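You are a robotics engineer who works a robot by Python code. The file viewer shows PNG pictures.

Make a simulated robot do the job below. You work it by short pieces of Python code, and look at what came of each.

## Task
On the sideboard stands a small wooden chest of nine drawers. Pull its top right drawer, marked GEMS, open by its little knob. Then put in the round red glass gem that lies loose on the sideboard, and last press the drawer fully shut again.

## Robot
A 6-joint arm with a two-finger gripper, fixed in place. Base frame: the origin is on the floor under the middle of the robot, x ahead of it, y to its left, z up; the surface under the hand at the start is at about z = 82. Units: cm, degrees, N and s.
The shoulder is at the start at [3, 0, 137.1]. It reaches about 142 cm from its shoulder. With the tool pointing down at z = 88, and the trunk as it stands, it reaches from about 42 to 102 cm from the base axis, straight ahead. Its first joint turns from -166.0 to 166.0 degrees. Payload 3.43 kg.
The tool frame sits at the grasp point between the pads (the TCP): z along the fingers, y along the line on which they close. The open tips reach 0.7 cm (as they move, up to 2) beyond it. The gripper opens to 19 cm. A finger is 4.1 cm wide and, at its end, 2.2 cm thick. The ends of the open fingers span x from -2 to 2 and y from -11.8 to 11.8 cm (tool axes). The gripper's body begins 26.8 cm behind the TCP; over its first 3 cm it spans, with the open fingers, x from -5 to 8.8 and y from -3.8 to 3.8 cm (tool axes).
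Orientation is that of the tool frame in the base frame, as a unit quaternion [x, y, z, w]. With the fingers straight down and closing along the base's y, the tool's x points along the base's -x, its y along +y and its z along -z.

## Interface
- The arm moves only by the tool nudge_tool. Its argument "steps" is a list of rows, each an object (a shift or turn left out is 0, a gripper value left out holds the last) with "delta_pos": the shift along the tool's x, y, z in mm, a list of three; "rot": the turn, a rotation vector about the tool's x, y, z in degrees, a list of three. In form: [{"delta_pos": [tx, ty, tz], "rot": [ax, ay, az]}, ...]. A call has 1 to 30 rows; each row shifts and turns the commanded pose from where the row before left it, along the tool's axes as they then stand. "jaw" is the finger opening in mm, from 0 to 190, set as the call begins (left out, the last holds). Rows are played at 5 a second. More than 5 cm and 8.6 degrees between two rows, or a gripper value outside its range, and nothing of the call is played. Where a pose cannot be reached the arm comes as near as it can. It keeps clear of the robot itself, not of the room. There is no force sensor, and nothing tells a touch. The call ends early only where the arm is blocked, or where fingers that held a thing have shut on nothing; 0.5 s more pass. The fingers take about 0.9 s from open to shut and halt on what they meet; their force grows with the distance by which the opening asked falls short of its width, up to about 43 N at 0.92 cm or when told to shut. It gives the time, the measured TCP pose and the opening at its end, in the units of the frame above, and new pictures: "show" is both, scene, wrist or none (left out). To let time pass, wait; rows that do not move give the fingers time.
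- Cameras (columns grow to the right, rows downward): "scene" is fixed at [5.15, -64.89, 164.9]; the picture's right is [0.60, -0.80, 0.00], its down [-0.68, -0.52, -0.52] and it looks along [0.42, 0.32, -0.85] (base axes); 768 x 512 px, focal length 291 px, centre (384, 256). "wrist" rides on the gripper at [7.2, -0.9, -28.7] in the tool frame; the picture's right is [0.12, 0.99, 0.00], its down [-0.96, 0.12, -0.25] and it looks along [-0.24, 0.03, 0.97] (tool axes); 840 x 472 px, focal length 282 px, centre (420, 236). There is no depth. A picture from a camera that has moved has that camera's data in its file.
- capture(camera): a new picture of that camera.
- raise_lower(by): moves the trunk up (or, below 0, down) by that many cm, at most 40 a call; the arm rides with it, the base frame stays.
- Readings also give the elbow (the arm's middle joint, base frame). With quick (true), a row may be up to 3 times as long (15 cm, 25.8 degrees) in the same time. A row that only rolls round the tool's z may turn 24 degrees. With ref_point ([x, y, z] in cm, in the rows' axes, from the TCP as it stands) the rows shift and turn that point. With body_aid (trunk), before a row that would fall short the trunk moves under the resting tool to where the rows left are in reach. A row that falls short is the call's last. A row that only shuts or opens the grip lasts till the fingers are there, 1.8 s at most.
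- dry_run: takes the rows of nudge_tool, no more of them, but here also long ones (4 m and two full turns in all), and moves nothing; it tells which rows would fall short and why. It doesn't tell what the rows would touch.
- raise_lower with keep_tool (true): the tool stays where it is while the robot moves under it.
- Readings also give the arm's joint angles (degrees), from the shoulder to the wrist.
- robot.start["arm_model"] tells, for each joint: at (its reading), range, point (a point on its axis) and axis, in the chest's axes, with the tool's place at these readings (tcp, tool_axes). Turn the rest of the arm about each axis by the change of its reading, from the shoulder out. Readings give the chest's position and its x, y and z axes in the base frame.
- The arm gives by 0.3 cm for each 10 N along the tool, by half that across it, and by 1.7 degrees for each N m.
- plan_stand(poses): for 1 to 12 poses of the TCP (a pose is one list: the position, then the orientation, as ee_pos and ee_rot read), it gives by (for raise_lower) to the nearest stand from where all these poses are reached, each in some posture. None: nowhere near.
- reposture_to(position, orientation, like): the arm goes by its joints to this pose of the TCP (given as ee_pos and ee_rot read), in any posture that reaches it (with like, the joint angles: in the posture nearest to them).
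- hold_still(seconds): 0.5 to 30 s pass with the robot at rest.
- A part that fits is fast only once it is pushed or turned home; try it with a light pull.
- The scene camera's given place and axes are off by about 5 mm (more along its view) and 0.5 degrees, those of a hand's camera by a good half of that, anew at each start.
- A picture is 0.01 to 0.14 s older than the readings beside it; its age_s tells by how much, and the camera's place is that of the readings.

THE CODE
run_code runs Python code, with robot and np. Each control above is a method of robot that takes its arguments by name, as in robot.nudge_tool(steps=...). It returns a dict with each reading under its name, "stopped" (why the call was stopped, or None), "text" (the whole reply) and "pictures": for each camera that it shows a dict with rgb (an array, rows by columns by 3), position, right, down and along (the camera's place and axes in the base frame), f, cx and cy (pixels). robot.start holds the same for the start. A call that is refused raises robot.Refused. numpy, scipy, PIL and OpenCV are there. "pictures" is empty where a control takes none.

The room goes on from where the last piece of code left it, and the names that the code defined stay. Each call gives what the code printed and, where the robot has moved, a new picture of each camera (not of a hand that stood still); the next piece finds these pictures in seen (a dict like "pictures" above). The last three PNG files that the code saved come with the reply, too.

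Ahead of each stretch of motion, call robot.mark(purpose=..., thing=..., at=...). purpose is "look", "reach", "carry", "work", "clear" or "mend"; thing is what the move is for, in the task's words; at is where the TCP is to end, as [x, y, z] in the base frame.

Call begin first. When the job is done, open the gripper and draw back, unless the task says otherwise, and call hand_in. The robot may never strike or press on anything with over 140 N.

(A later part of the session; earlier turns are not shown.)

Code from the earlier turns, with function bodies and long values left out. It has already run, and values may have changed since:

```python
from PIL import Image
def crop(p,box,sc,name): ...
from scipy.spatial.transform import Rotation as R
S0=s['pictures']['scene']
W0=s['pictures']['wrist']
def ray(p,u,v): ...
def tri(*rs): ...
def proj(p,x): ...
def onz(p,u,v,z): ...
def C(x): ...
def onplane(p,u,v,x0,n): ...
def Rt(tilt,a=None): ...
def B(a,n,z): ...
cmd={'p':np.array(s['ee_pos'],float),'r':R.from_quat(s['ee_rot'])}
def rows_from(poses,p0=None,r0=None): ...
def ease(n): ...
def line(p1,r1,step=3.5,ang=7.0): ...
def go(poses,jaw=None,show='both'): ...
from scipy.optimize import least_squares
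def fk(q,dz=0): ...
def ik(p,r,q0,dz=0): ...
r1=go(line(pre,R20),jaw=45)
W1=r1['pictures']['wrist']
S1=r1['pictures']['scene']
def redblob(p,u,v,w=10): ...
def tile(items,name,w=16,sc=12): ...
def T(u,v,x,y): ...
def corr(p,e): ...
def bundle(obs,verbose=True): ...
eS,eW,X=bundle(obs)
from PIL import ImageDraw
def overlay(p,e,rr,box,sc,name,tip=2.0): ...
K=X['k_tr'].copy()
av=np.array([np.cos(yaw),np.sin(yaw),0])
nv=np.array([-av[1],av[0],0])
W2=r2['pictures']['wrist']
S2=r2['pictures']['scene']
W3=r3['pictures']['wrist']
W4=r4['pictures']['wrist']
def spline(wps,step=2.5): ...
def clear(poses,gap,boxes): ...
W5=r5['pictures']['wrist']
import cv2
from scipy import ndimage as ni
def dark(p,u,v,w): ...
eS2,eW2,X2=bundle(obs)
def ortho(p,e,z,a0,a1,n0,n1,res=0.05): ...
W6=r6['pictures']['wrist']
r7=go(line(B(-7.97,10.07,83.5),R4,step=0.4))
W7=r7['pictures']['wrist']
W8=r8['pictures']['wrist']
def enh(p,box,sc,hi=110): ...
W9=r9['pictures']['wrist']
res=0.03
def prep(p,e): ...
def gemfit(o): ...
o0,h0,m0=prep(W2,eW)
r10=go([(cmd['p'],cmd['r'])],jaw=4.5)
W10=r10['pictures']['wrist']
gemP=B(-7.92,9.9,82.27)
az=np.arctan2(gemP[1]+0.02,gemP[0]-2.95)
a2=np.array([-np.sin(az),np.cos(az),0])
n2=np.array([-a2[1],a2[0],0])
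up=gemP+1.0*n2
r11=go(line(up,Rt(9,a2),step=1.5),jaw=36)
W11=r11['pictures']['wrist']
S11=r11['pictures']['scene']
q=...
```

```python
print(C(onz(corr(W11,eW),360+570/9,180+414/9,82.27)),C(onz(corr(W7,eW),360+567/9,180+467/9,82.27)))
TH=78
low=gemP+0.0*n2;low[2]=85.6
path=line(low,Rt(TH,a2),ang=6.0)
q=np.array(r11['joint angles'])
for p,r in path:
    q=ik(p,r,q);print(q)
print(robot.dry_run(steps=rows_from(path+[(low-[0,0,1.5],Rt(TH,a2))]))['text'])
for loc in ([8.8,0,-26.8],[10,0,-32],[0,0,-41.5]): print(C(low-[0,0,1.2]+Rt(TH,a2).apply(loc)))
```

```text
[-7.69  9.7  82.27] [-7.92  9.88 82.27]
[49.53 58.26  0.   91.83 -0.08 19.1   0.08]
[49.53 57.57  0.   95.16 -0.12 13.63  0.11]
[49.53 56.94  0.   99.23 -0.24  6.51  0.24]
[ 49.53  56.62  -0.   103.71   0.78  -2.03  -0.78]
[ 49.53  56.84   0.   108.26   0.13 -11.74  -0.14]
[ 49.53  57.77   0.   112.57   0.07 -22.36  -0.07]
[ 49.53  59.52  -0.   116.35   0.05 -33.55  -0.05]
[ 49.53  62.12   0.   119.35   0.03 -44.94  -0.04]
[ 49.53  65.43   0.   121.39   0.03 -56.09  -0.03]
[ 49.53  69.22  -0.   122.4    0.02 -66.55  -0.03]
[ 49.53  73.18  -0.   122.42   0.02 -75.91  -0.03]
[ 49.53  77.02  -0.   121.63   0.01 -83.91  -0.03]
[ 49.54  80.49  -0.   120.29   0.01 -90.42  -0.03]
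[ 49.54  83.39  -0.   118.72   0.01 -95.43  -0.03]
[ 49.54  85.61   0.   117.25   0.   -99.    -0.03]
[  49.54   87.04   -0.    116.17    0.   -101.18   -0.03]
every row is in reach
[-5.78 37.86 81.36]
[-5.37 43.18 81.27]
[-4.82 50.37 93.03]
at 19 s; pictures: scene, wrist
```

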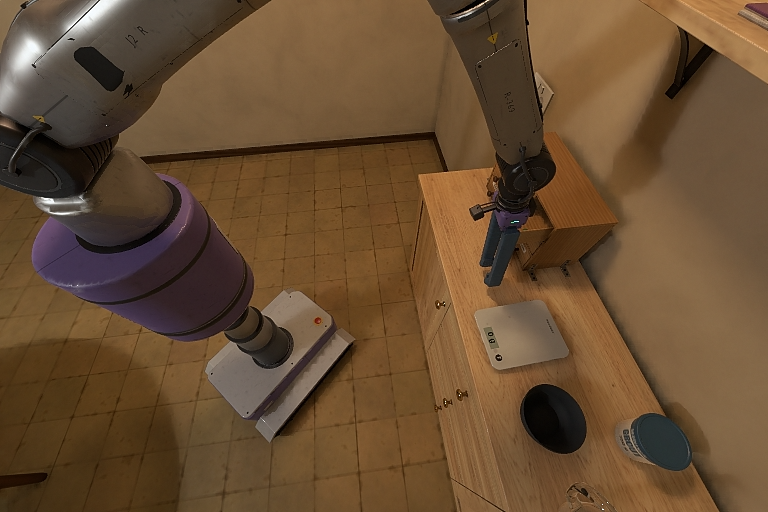

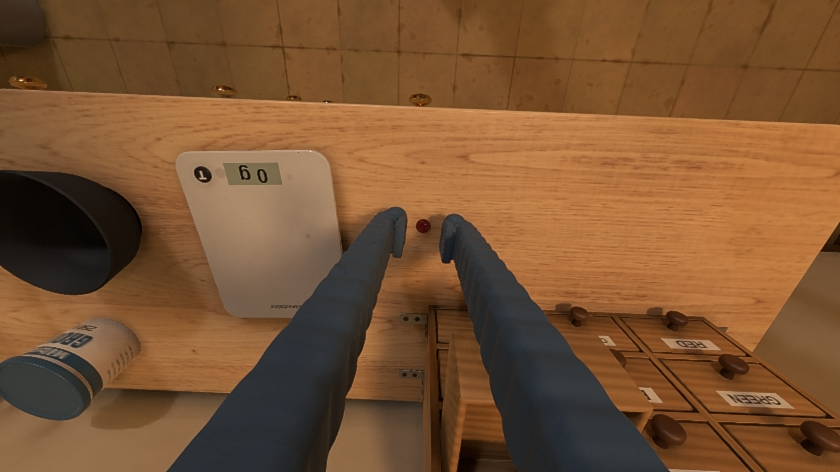

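```python
low=gemP+0.3*n2;low[2]=86.0
r12=go(line(low,Rt(TH,a2),ang=5.5))
W12=r12['pictures']['wrist'];S12=r12['pictures']['scene']
crop(W12,(360,180,490,280),9,'b.png');crop(S12,(445,240,525,320),12,'a.png')
```

```text
time_s: 23.3
ee_pos: [57.98, -64.35, 86.07]
ee_rot: [0.326, 0.705, -0.261, 0.572]
finger_gap: 3.59
joint angles: [49.8, 86.5, 0.0, 117.2, -0.6, -101.8, 0.1]
elbow: [39.85, -43.57, 136.25]
joints allow a turn about the tool's z of: [170.0, -170.0]
trunk travel left (down, up): [-34.8, 9.2]
chest position: [-0.01, -0.03, 136.84]
chest axes: [[1.0, 0.0, -0.0007], [0.0, 1.0, 0.0001], [0.0007, -0.0001, 1.0]]
stopped None err [0.08 0.08 0.07] [-0.18  0.02  0.25] chest frame [-7.79 10.2  86.07]
at 23 s; pictures: scene, wrist, b.png, a.png
```

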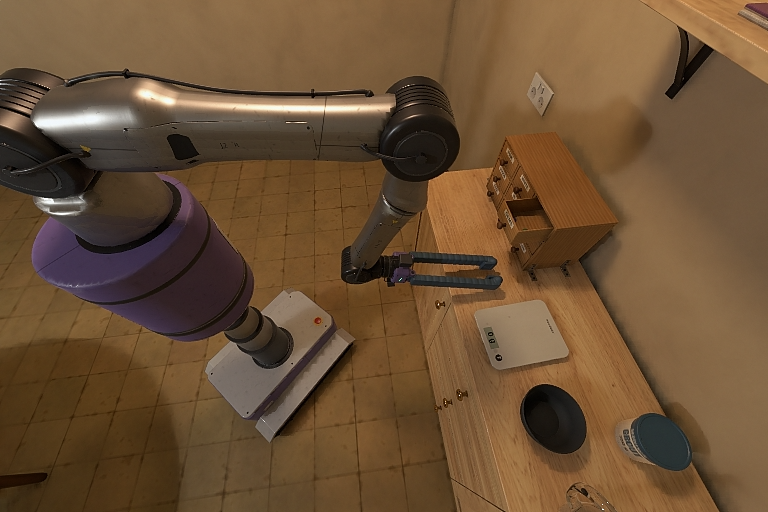

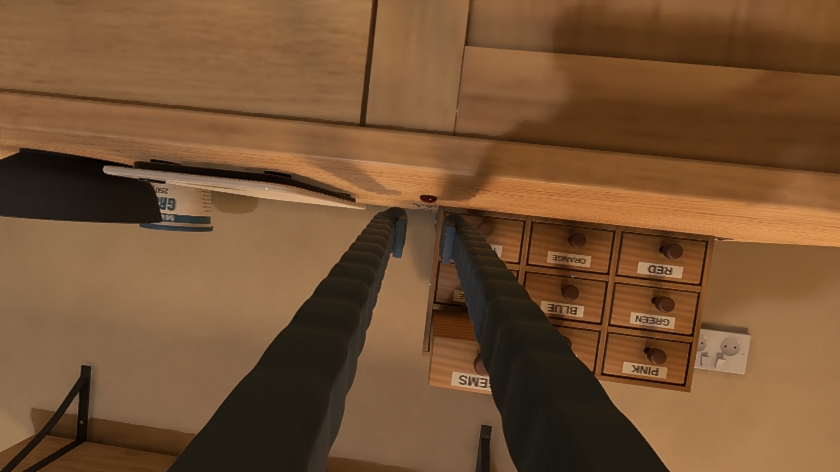

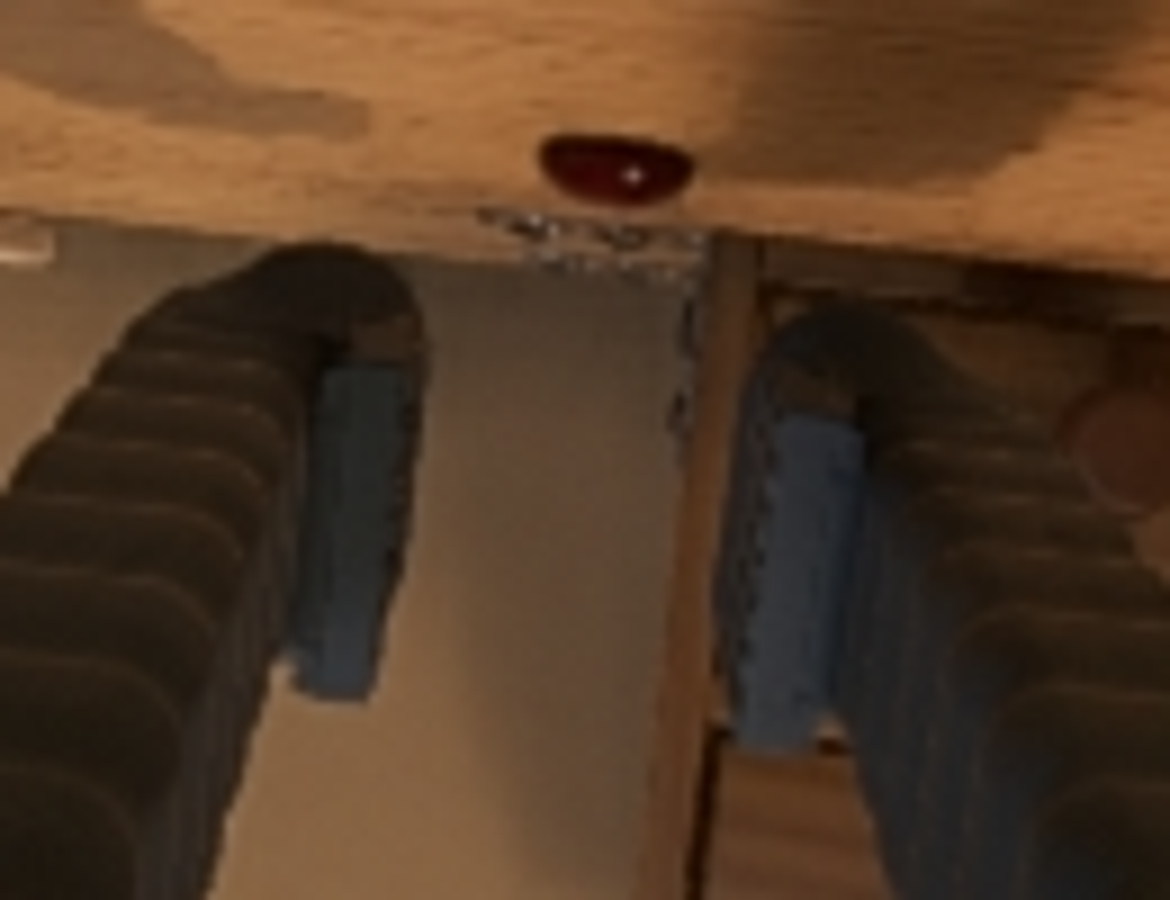

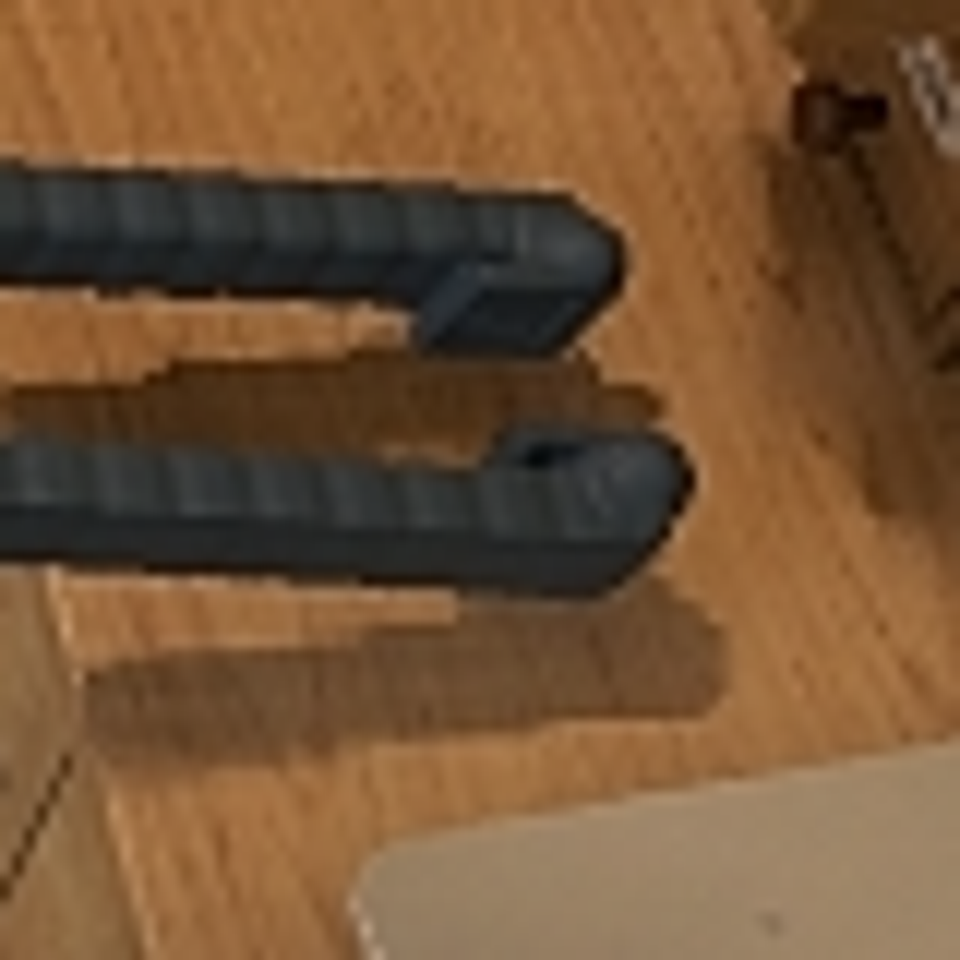

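```python
crop(W12,(540,215,720,395),6,'a.png')
g11=(360+570/9,180+414/9);g12=(360+616/9,180+160/9)
for e in (np.zeros(6),eW,eW2):
    x,er=tri(ray(corr(W11,e),*g11),ray(corr(W12,e),*g12));print(C(x),np.round(er,2),'tool',R.from_quat(r12['ee_rot']).inv().apply(x-r12['ee_pos']))
```

```text
[-7.37  9.76 82.07] [0.05 0.05] tool [3.83 0.42 1.23]
[-7.72  9.69 82.26] [0.04 0.04] tool [3.63 0.08 1.28]
[-7.74  9.87 82.06] [0.04 0.04] tool [3.85 0.05 1.16]
at 23 s; pictures: a.png
```

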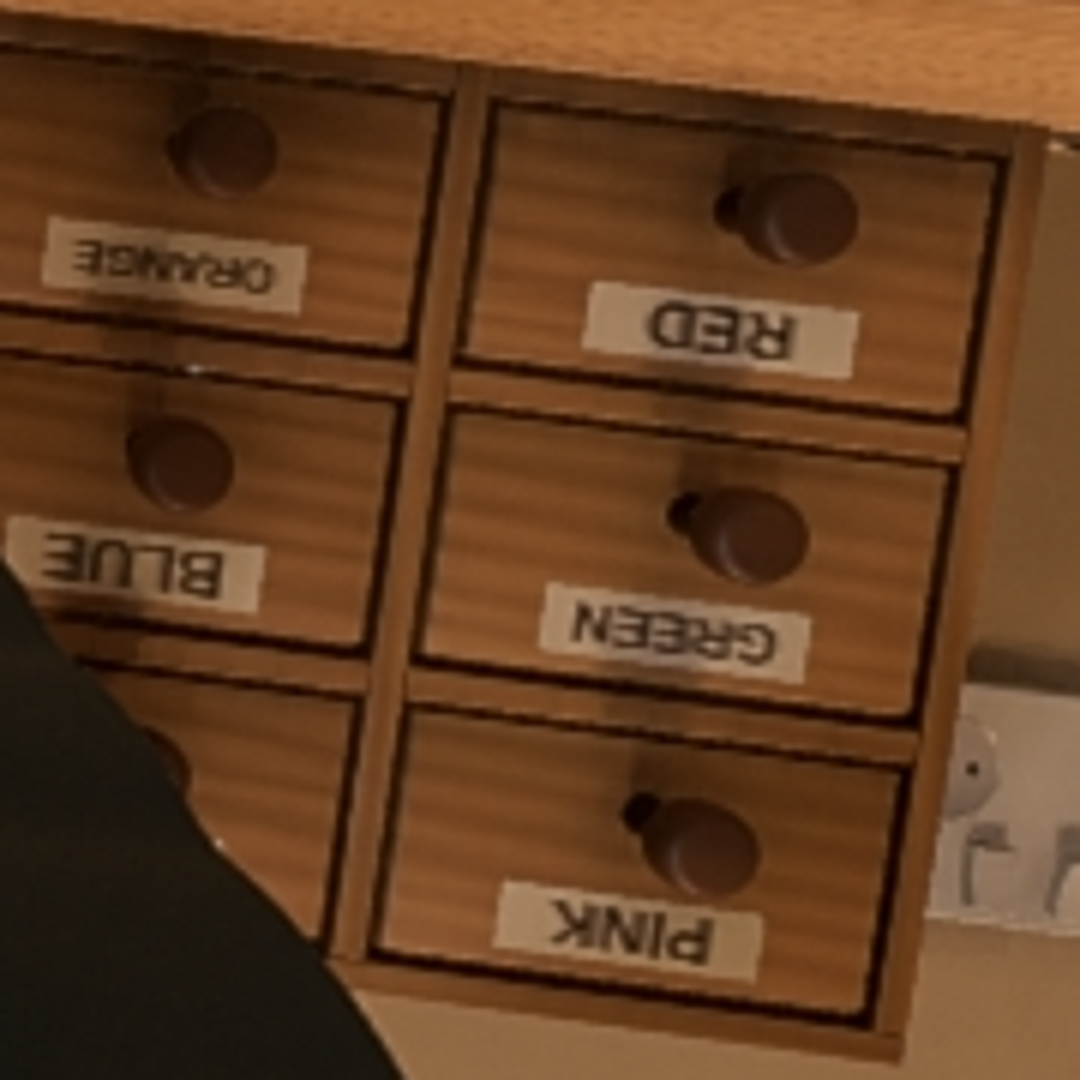

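```python
TH=86
p=cmd['p']-0.7*n2+0.08*a2;p[2]=84.2
path=line(p,Rt(TH,a2),step=0.5,ang=2.0)
dr=robot.dry_run(steps=rows_from(path))['text'];print(dr)
if dr.startswith('every row'):
    r13=go(path)
    W13=r13['pictures']['wrist'];S13=r13['pictures']['scene']
    crop(W13,(360,180,490,280),9,'b.png');crop(S13,(445,240,525,320),12,'a.png')
```

```text
every row is in reach
time_s: 25.0
ee_pos: [58.42, -64.79, 84.31]
ee_rot: [0.304, 0.663, -0.286, 0.622]
finger_gap: 3.59
joint angles: [49.6, 94.0, 0.0, 109.0, -0.3, -109.4, -0.1]
elbow: [39.46, -42.96, 128.48]
joints allow a turn about the tool's z of: [170.0, -170.0]
trunk travel left (down, up): [-34.8, 9.2]
chest position: [-0.05, -0.02, 136.85]
chest axes: [[1.0, 0.0, -0.0004], [0.0, 1.0, -0.0001], [0.0004, 0.0001, 1.0]]
stopped None err [0.   0.12 0.11] [-0.2  -0.37 -0.07] chest frame [-7.79  9.58 84.31]
at 25 s; pictures: scene, wrist, b.png, a.png
```

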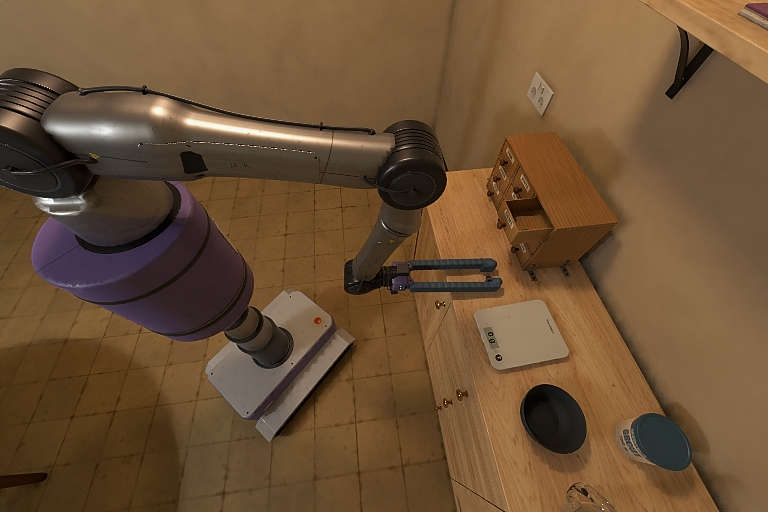

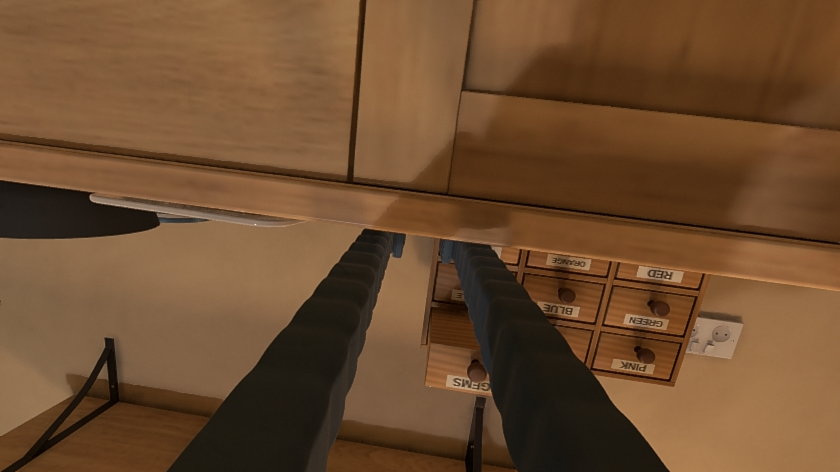

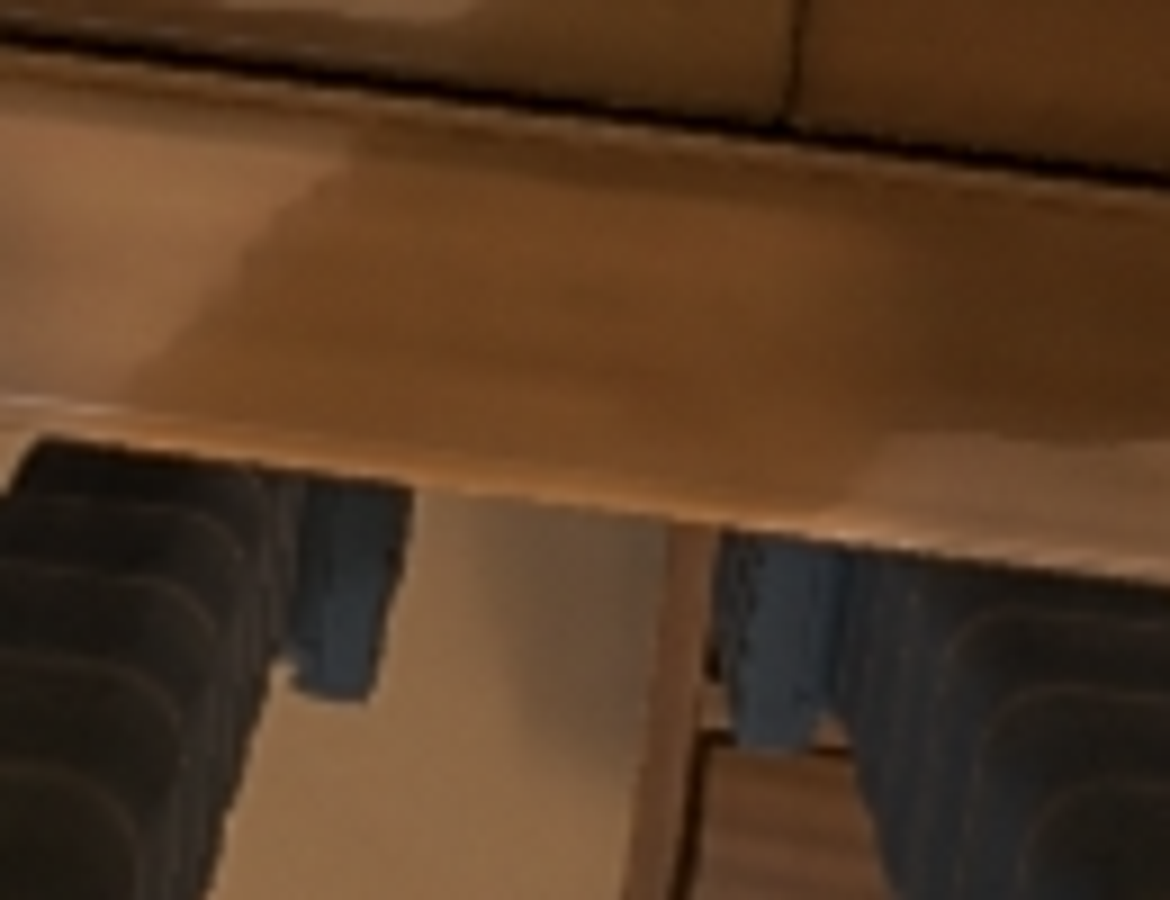

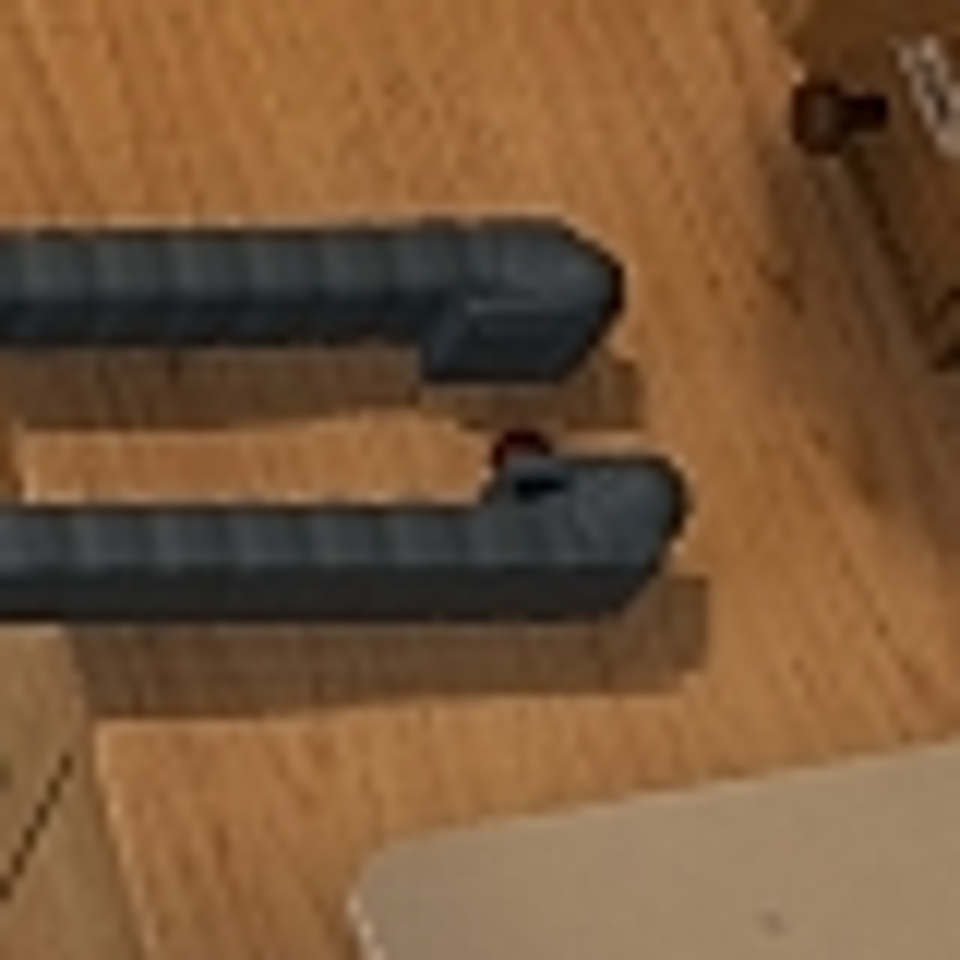

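```python
r14=go(line(cmd['p']-[0,0,0.3],cmd['r'],step=0.25),show='none')
r15=go([(cmd['p'],cmd['r'])],jaw=12.5)
S15=r15['pictures']['scene'];crop(S15,(445,240,525,320),12,'a.png')
```

```text
time_s: 25.5
ee_pos: [58.42, -64.79, 84.3]
ee_rot: [0.304, 0.662, -0.285, 0.623]
finger_gap: 3.59
joint angles: [49.6, 94.2, 0.0, 108.8, -0.3, -109.5, -0.1]
elbow: [39.43, -43.12, 128.38]
joints allow a turn about the tool's z of: [170.0, -170.0]
trunk travel left (down, up): [-34.8, 9.2]
chest position: [0.08, 0.01, 136.93]
chest axes: [[1.0, 0.0, -0.0002], [0.0, 1.0, -0.0003], [0.0002, 0.0003, 1.0]]
stopped None err [0.   0.12 0.4 ] [-0.28 -0.49  0.06] chest frame [-7.79  9.58 84.3 ]
time_s: 26.5
ee_pos: [58.43, -65.0, 84.42]
ee_rot: [0.306, 0.661, -0.288, 0.621]
finger_gap: 1.31
joint angles: [49.4, 94.2, 0.0, 108.8, 0.2, -109.4, 0.1]
elbow: [39.64, -43.1, 128.46]
joints allow a turn about the tool's z of: [170.0, -170.0]
trunk travel left (down, up): [-34.8, 9.2]
chest position: [0.07, 0.0, 136.93]
chest axes: [[1.0, 0.0, -0.0001], [0.0, 1.0, -0.0003], [0.0001, 0.0003, 1.0]]
stopped None err [ 0.01 -0.09  0.52] [ 0.19 -0.44 -0.03] chest frame [-7.93  9.42 84.42]
at 27 s; pictures: scene, wrist, a.png
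```

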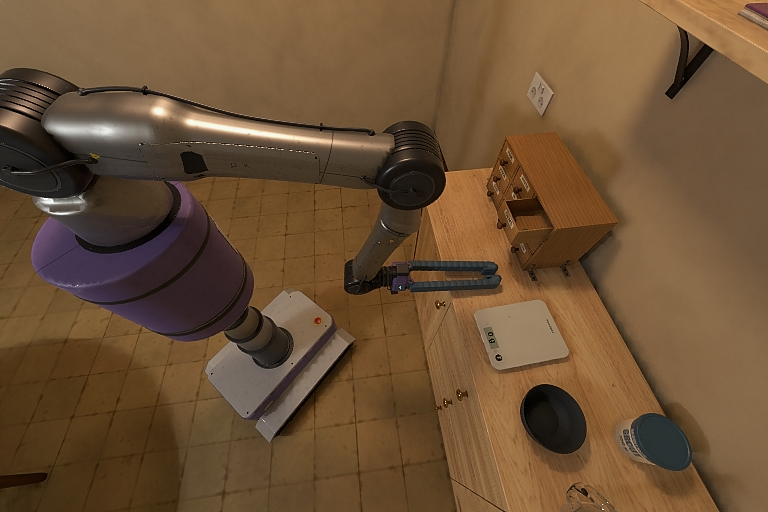

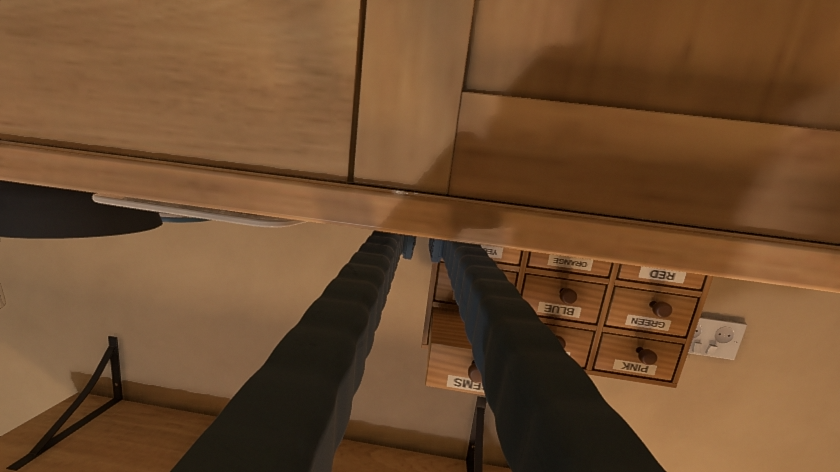

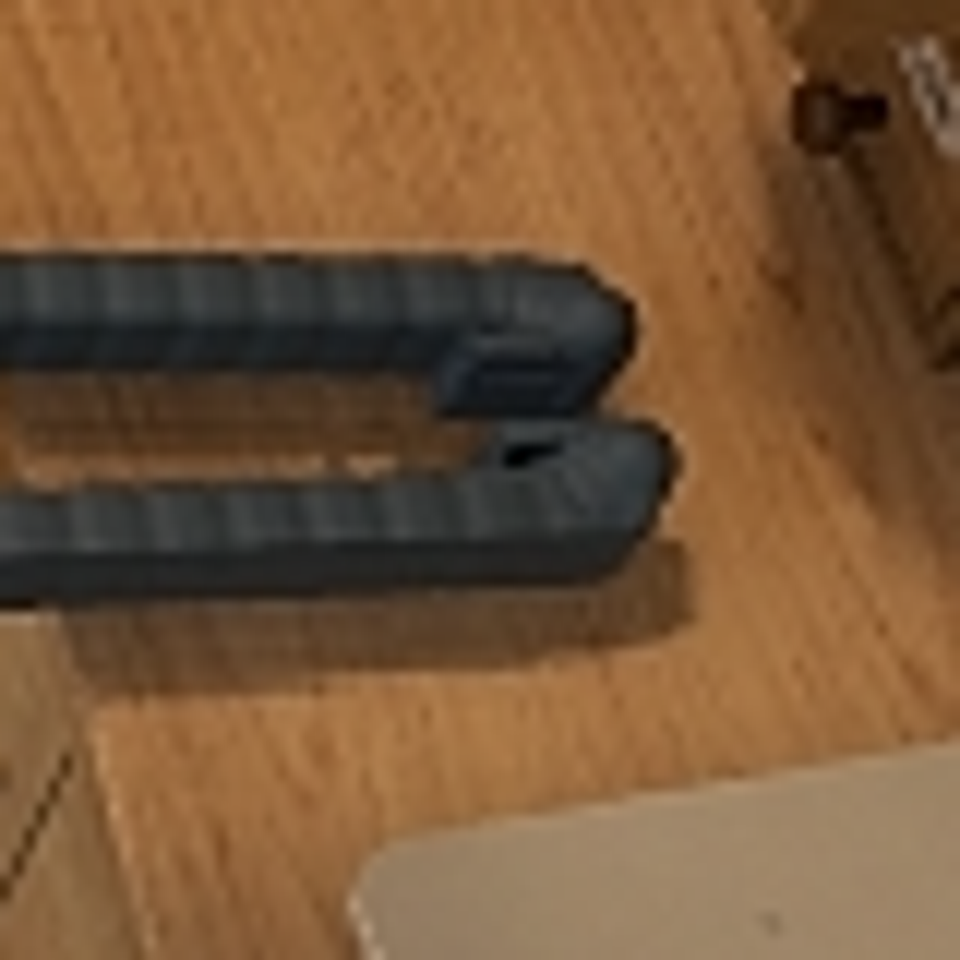

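```python
p=cmd['p'].copy();p[2]=85.4
robot.mark(purpose='carry',thing='round red glass gem',at=p.tolist())
r16=go(line(p,Rt(76,a2),step=0.4,ang=2.0))
W16=r16['pictures']['wrist'];S16=r16['pictures']['scene']
crop(W16,(360,180,490,280),9,'b.png');crop(S16,(445,240,525,320),12,'a.png')
```

```text
time_s: 28.2
ee_pos: [58.64, -64.73, 85.56]
ee_rot: [0.331, 0.714, -0.256, 0.561]
finger_gap: 1.26
joint angles: [49.4, 85.4, 0.0, 116.9, 0.1, -98.5, 0.3]
elbow: [40.2, -42.98, 137.13]
joints allow a turn about the tool's z of: [170.0, -170.0]
trunk travel left (down, up): [-34.8, 9.2]
chest position: [0.17, -0.01, 136.96]
chest axes: [[1.0, 0.0, -0.0005], [0.0, 1.0, 0.0003], [0.0005, -0.0003, 1.0]]
stopped None err [0.22 0.18 0.16] [-0.13 -0.16  0.31] chest frame [-7.59  9.46 85.56]
at 28 s; pictures: scene, wrist, b.png, a.png
```

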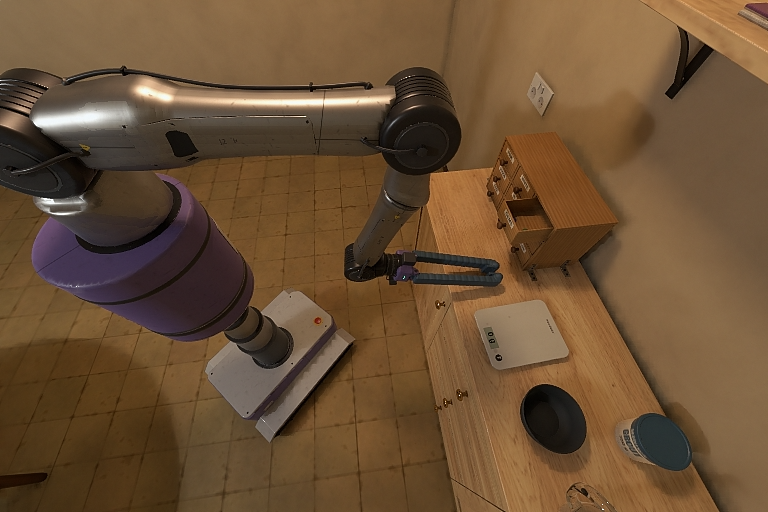

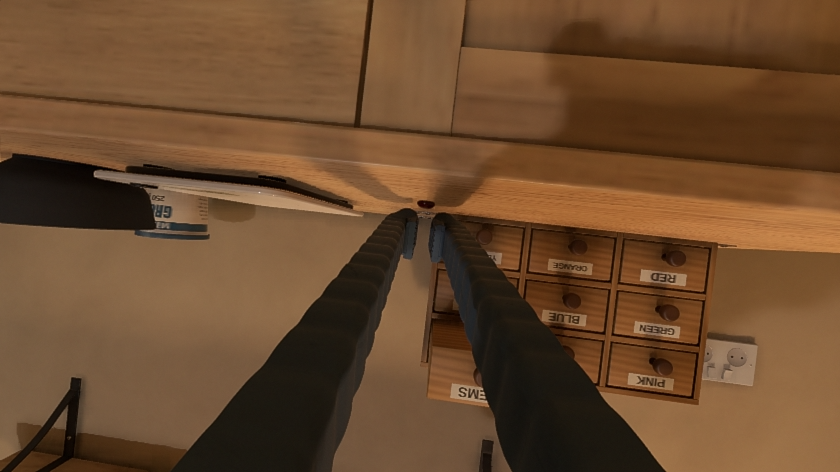

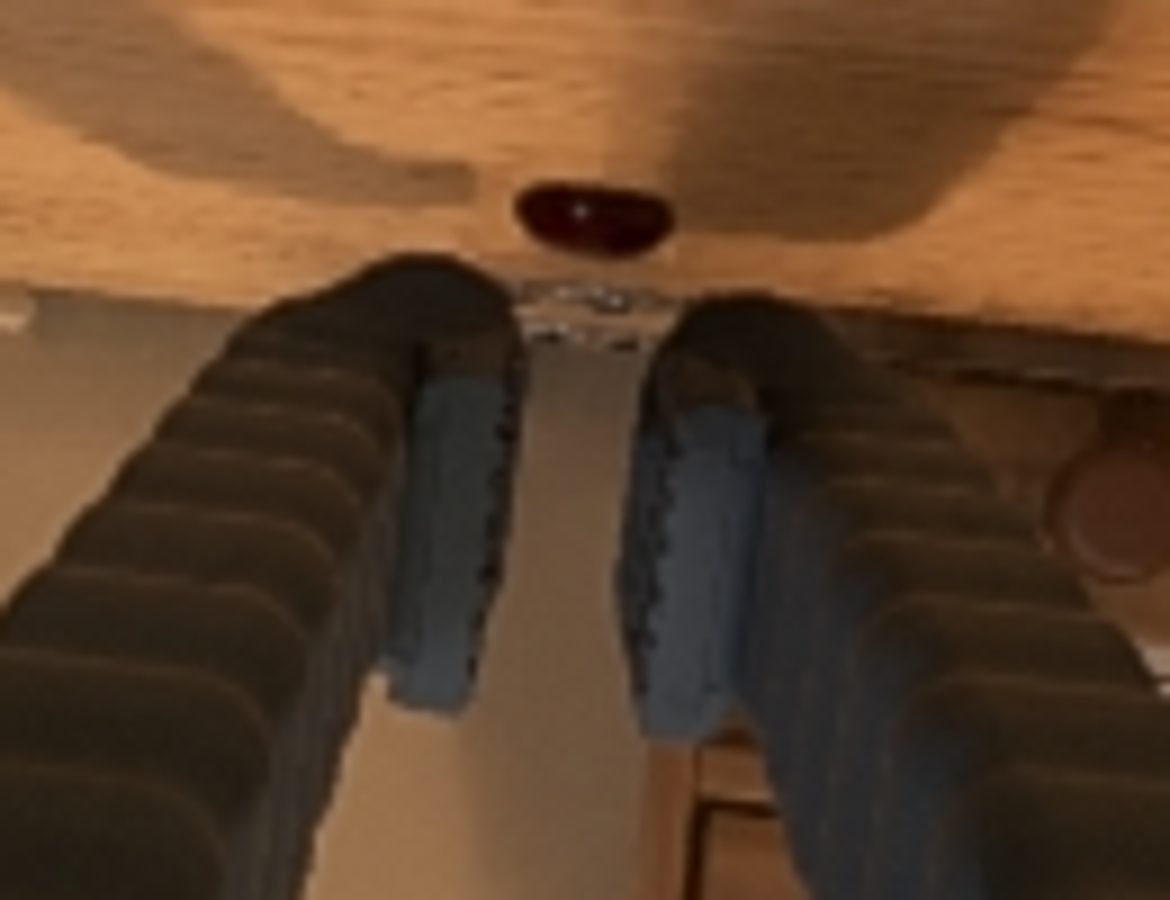

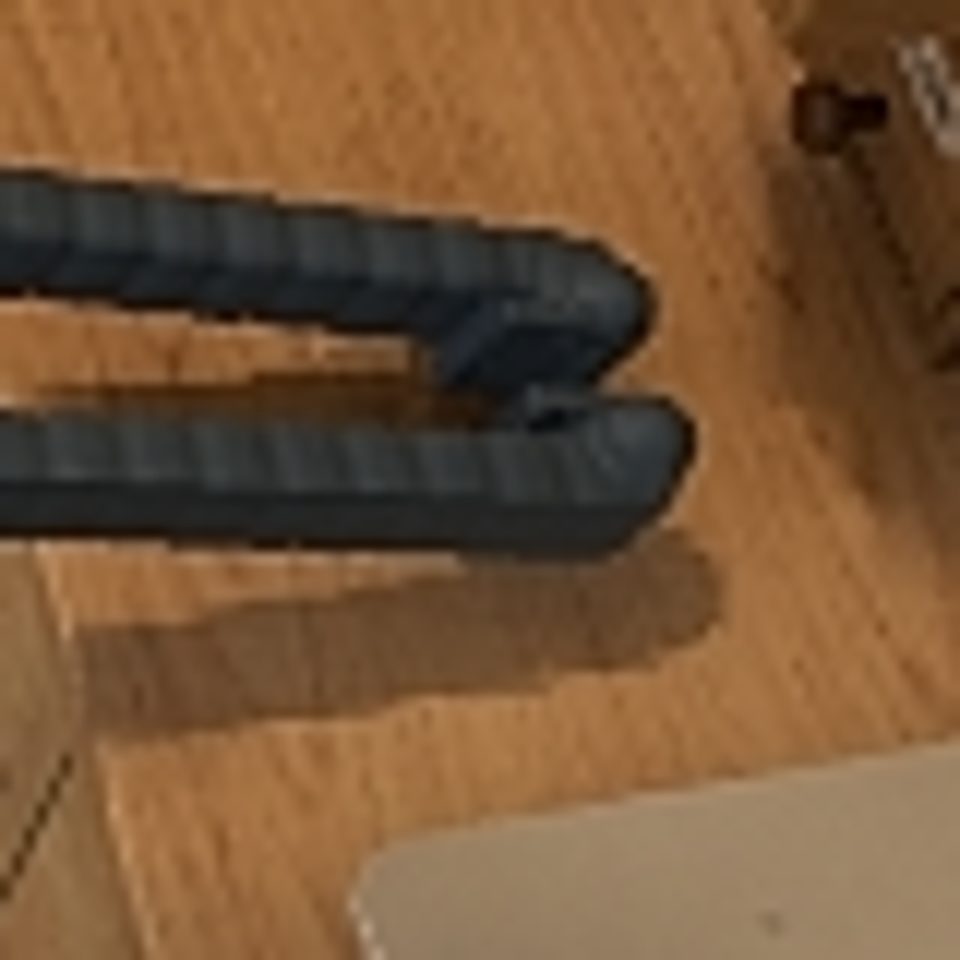

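```python
W15=r15['pictures']['wrist']
def front(p,e,n,a0,a1,z0,z1,res=0.04):
    q=corr(p,e);A,Z=np.meshgrid(np.arange(a0,a1,res),np.arange(z1,z0,-res))
    Q=K+A[...,None]*av+n*nv;Q[...,2]=Z;d=Q-q['position'];zz=d@q['along']
    u=q['cx']+q['f']*(d@q['right'])/zz-.5;v=q['cy']+q['f']*(d@q['down'])/zz-.5
    return cv2.remap(np.asarray(p['rgb']).astype(np.uint8),u.astype(np.float32),v.astype(np.float32),cv2.INTER_CUBIC)
eM=(eW+eW2)/2
def shift(a,b):
    a=a[...,1].astype(np.float32);b=b[...,1].astype(np.float32)
    cc,M=cv2.findTransformECC(a,b,np.eye(2,3,dtype=np.float32),cv2.MOTION_TRANSLATION,(3,200,1e-6),None,7);return np.array([M[0,2],-M[1,2]])*0.04,round(cc,2)
for box in ((8,20,86,96),(19,32,86,96),(19,32,94,104)):
    ref=front(W16,eM,-1.75,*box)
    print(box,[(nm,*shift(ref,front(p,eM,-1.75,*box))) for nm,p in (('12',W12),('13',W13),('15',W15))])
ims=[front(p,eM,9.8,-12,-3.5,81.2,85.2,0.007) for p in (W12,W16)]
im=Image.fromarray((255*(np.vstack(ims)/255)**0.65).astype(np.uint8));D=ImageDraw.Draw(im)
for k in (0,1):
    for z in np.arange(81.5,85.1,0.5):
        y=k*ims[0].shape[0]+(85.2-z)/0.007;D.line([(0,y),(60,y)],fill=(0,255,0));D.text((65,y-5),str(z),fill=(0,255,0))
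im.save('a.png')
```

```text
(8, 20, 86, 96) [('12', array([ 0.12, -0.04], dtype=float32), 0.97), ('13', array([-0.1 , -0.06], dtype=float32), 0.84), ('15', array([0.21, 0.06], dtype=float32), 0.89)]
(19, 32, 86, 96) [('12', array([ 0.14, -0.05], dtype=float32), 0.99), ('13', array([-0.12, -0.05], dtype=float32), 0.92), ('15', array([0.25, 0.05], dtype=float32), 0.92)]
(19, 32, 94, 104) [('12', array([ 0.17, -0.03], dtype=float32), 0.99), ('13', array([-0.11, -0.05], dtype=float32), 0.96), ('15', array([0.27, 0.09], dtype=float32), 0.96)]
at 28 s; pictures: a.png
```

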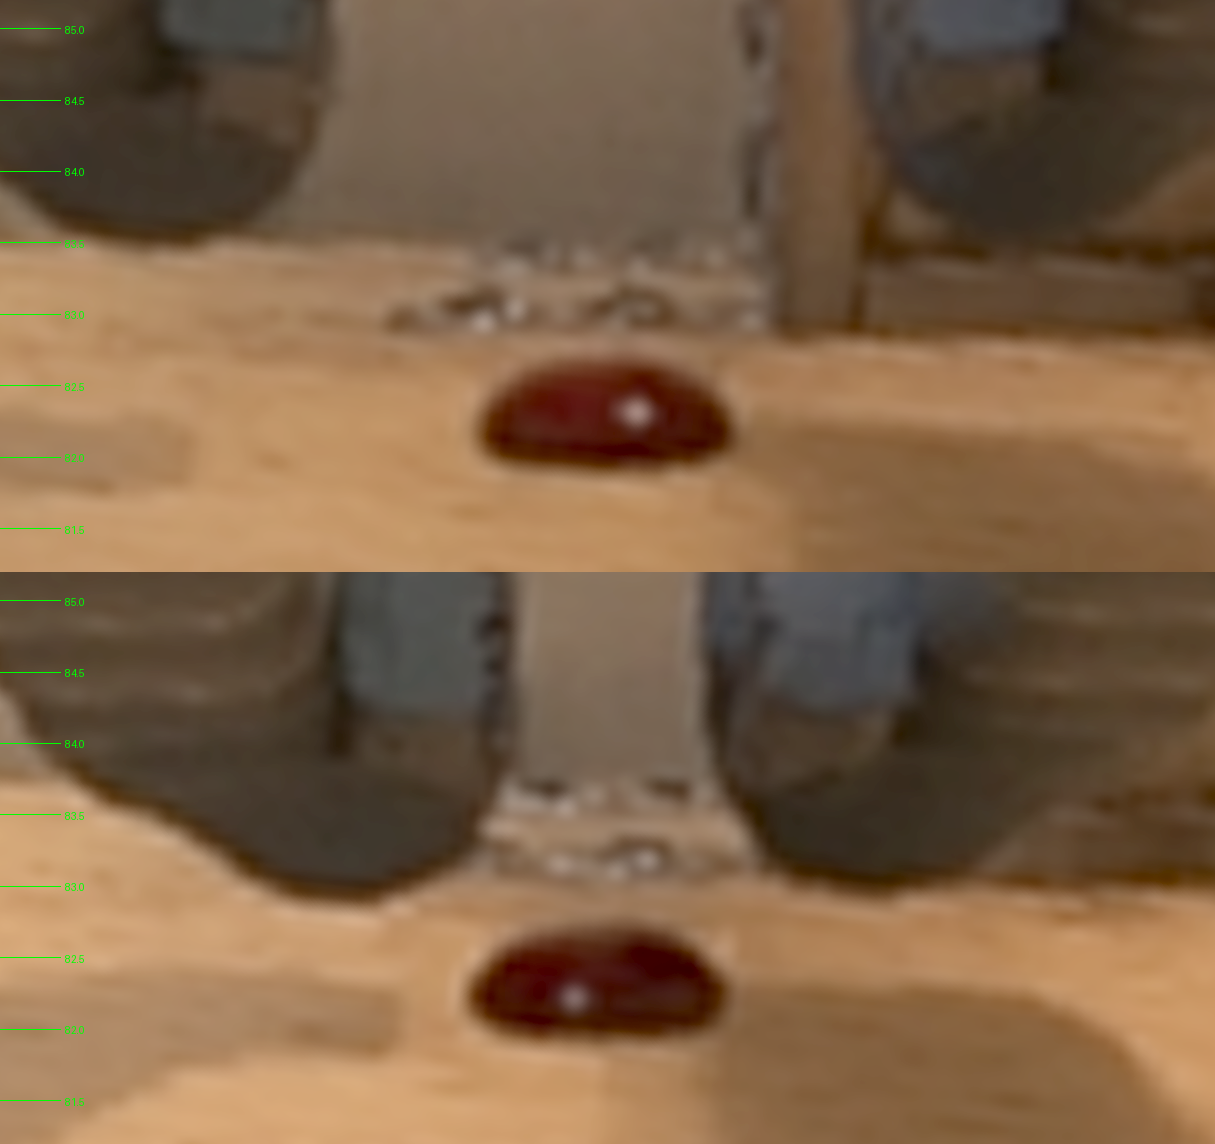

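```python
def rel(pa,pb):
    A=cv2.cvtColor(np.asarray(pa['rgb']).astype(np.uint8),cv2.COLOR_RGB2GRAY);Bm=cv2.cvtColor(np.asarray(pb['rgb']).astype(np.uint8),cv2.COLOR_RGB2GRAY)
    def nz(x):
        x=np.log(x.astype(np.float32)+5);x=ni.gaussian_filter(x,0.8)-ni.gaussian_filter(x,6);return np.clip(128+x*500,0,255).astype(np.uint8)
    m=np.zeros_like(A);cv2.fillPoly(m,[np.array([(10,62),(830,162),(830,270),(760,350),(570,310),(480,195),(345,195),(335,115),(10,110)])],255);cv2.fillPoly(m,[np.array([(100,300),(160,300),(175,345),(250,350),(220,400),(95,390)])],255)
    a=cv2.goodFeaturesToTrack(nz(A),600,0.005,8,mask=m);b,st,er=cv2.calcOpticalFlowPyrLK(nz(A),nz(Bm),a,None,winSize=(25,25),maxLevel=2)
    q=corr(pa,eM);a=a[st[:,0]==1,0]+.5;b=b[st[:,0]==1,0]+.5;Xs=np.array([onz(q,u,v,82) for u,v in a])
    def f(e):
        c=corr(q,e);d=Xs-c['position'];z=d@c['along'];return (np.c_[c['cx']+c['f']*(d@c['right'])/z,c['cy']+c['f']*(d@c['down'])/z]-b).ravel()
    so=least_squares(f,np.zeros(6),loss='cauchy',f_scale=0.2);c=corr(q,so.x)
    Ma=np.column_stack([q['right'],q['down'],q['along']]);Mb=np.column_stack([c['right'],c['down'],c['along']])
    t=np.array(r7['ee_pos']);d=c['position']+Mb@np.linalg.solve(Ma,t-q['position'])-t
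    return np.round([d@av,d@nv,d[2]],3).tolist(),len(a),round(float(np.median(abs(so.fun))),3)
for nm,p in (('6',W6),('8',W8),('9',W9),('10',W10)): print(nm,rel(W7,p))
def ov2(p,e,rr,box,sc,xs,ys):
    q=corr(p,e);im=Image.fromarray(enh(p,box,sc,150));D=ImageDraw.Draw(im);Rr=R.from_quat(rr['ee_rot']);t=np.array(rr['ee_pos'])
    for x in xs:
        for y in ys:
            for z in range(-26,3,2):
                u=(proj(q,t+Rr.apply([x,y,z]))-box[:2])*sc;D.ellipse([u[0]-2,u[1]-2,u[0]+2,u[1]+2],fill=(0,255,0))
    return im
ov2(S1,eS,r1,(495,130,575,240),10,(-2,2),(-4.5,)).save('a.png')
Image.fromarray(np.hstack([enh(p,(405,205,445,265),10,120) for p in (W8,W9,W10)])).save('b.png')
```

```text
6 ([0.041, -0.013, 0.041], 600, 0.023)
8 ([-0.009, 0.016, 0.082], 600, 0.027)
9 ([-0.02, -0.03, 0.042], 600, 0.03)
10 ([-0.014, -0.102, 0.381], 600, 0.043)
at 28 s; pictures: a.png, b.png
```

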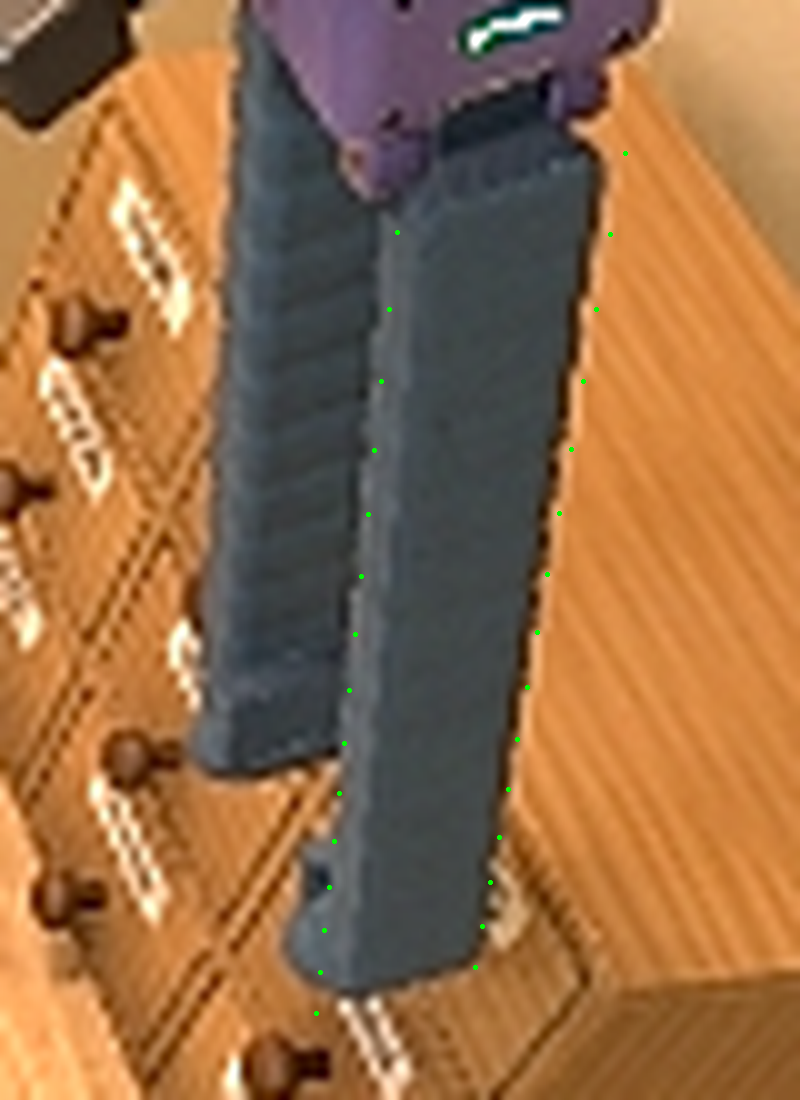

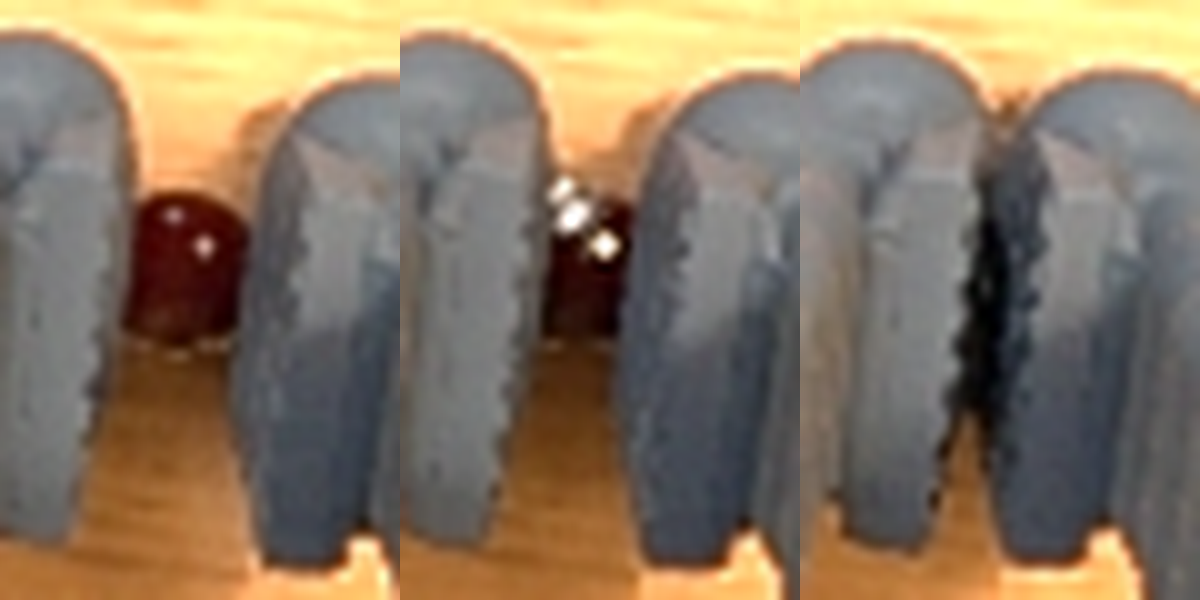

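```python
p=cmd['p']+0.9*n2-0.04*a2;p[2]=84.25
robot.mark(purpose='mend',thing='round red glass gem: grip anew, tips on the surface abreast of it',at=p.tolist())
r17=go(line(p,Rt(74,a2),step=0.35),jaw=22)
W17=r17['pictures']['wrist'];S17=r17['pictures']['scene']
def side(ps,name,n=9.8,a0=-12,z0=81.2):
    ims=[front(p,eM,n,a0,a0+8.5,z0,z0+4,0.007) for p in ps]
    im=Image.fromarray((255*(np.vstack(ims)/255)**0.65).astype(np.uint8));D=ImageDraw.Draw(im)
    for k in range(len(ps)):
        for z in np.arange(z0+.3,z0+3.9,0.5):
            y=k*ims[0].shape[0]+(z0+4-z)/0.007;D.line([(0,y),(60,y)],fill=(0,255,0));D.text((65,y-5),'%.1f'%z,fill=(0,255,0))
    im.save(name)
side([W17],'b.png')
Image.fromarray(np.hstack([enh(p,(470,255,510,305),10,220) for p in (S0,S13,S17)])).save('a.png')
```

```text
time_s: 29.5
ee_pos: [57.9, -64.31, 84.47]
ee_rot: [0.335, 0.722, -0.253, 0.55]
finger_gap: 2.14
joint angles: [49.6, 85.4, 0.0, 117.5, -0.1, -97.4, 0.2]
elbow: [39.97, -43.29, 137.15]
joints allow a turn about the tool's z of: [170.0, -170.0]
trunk travel left (down, up): [-34.8, 9.2]
chest position: [0.17, 0.03, 136.97]
chest axes: [[1.0, 0.0, -0.0005], [0.0, 1.0, 0.0], [0.0005, 0.0, 1.0]]
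stopped None err [ 0.1  -0.06  0.22] [ 0.06 -0.51  0.21] chest frame [-7.82 10.28 84.47]
at 30 s; pictures: scene, wrist, b.png, a.png
```

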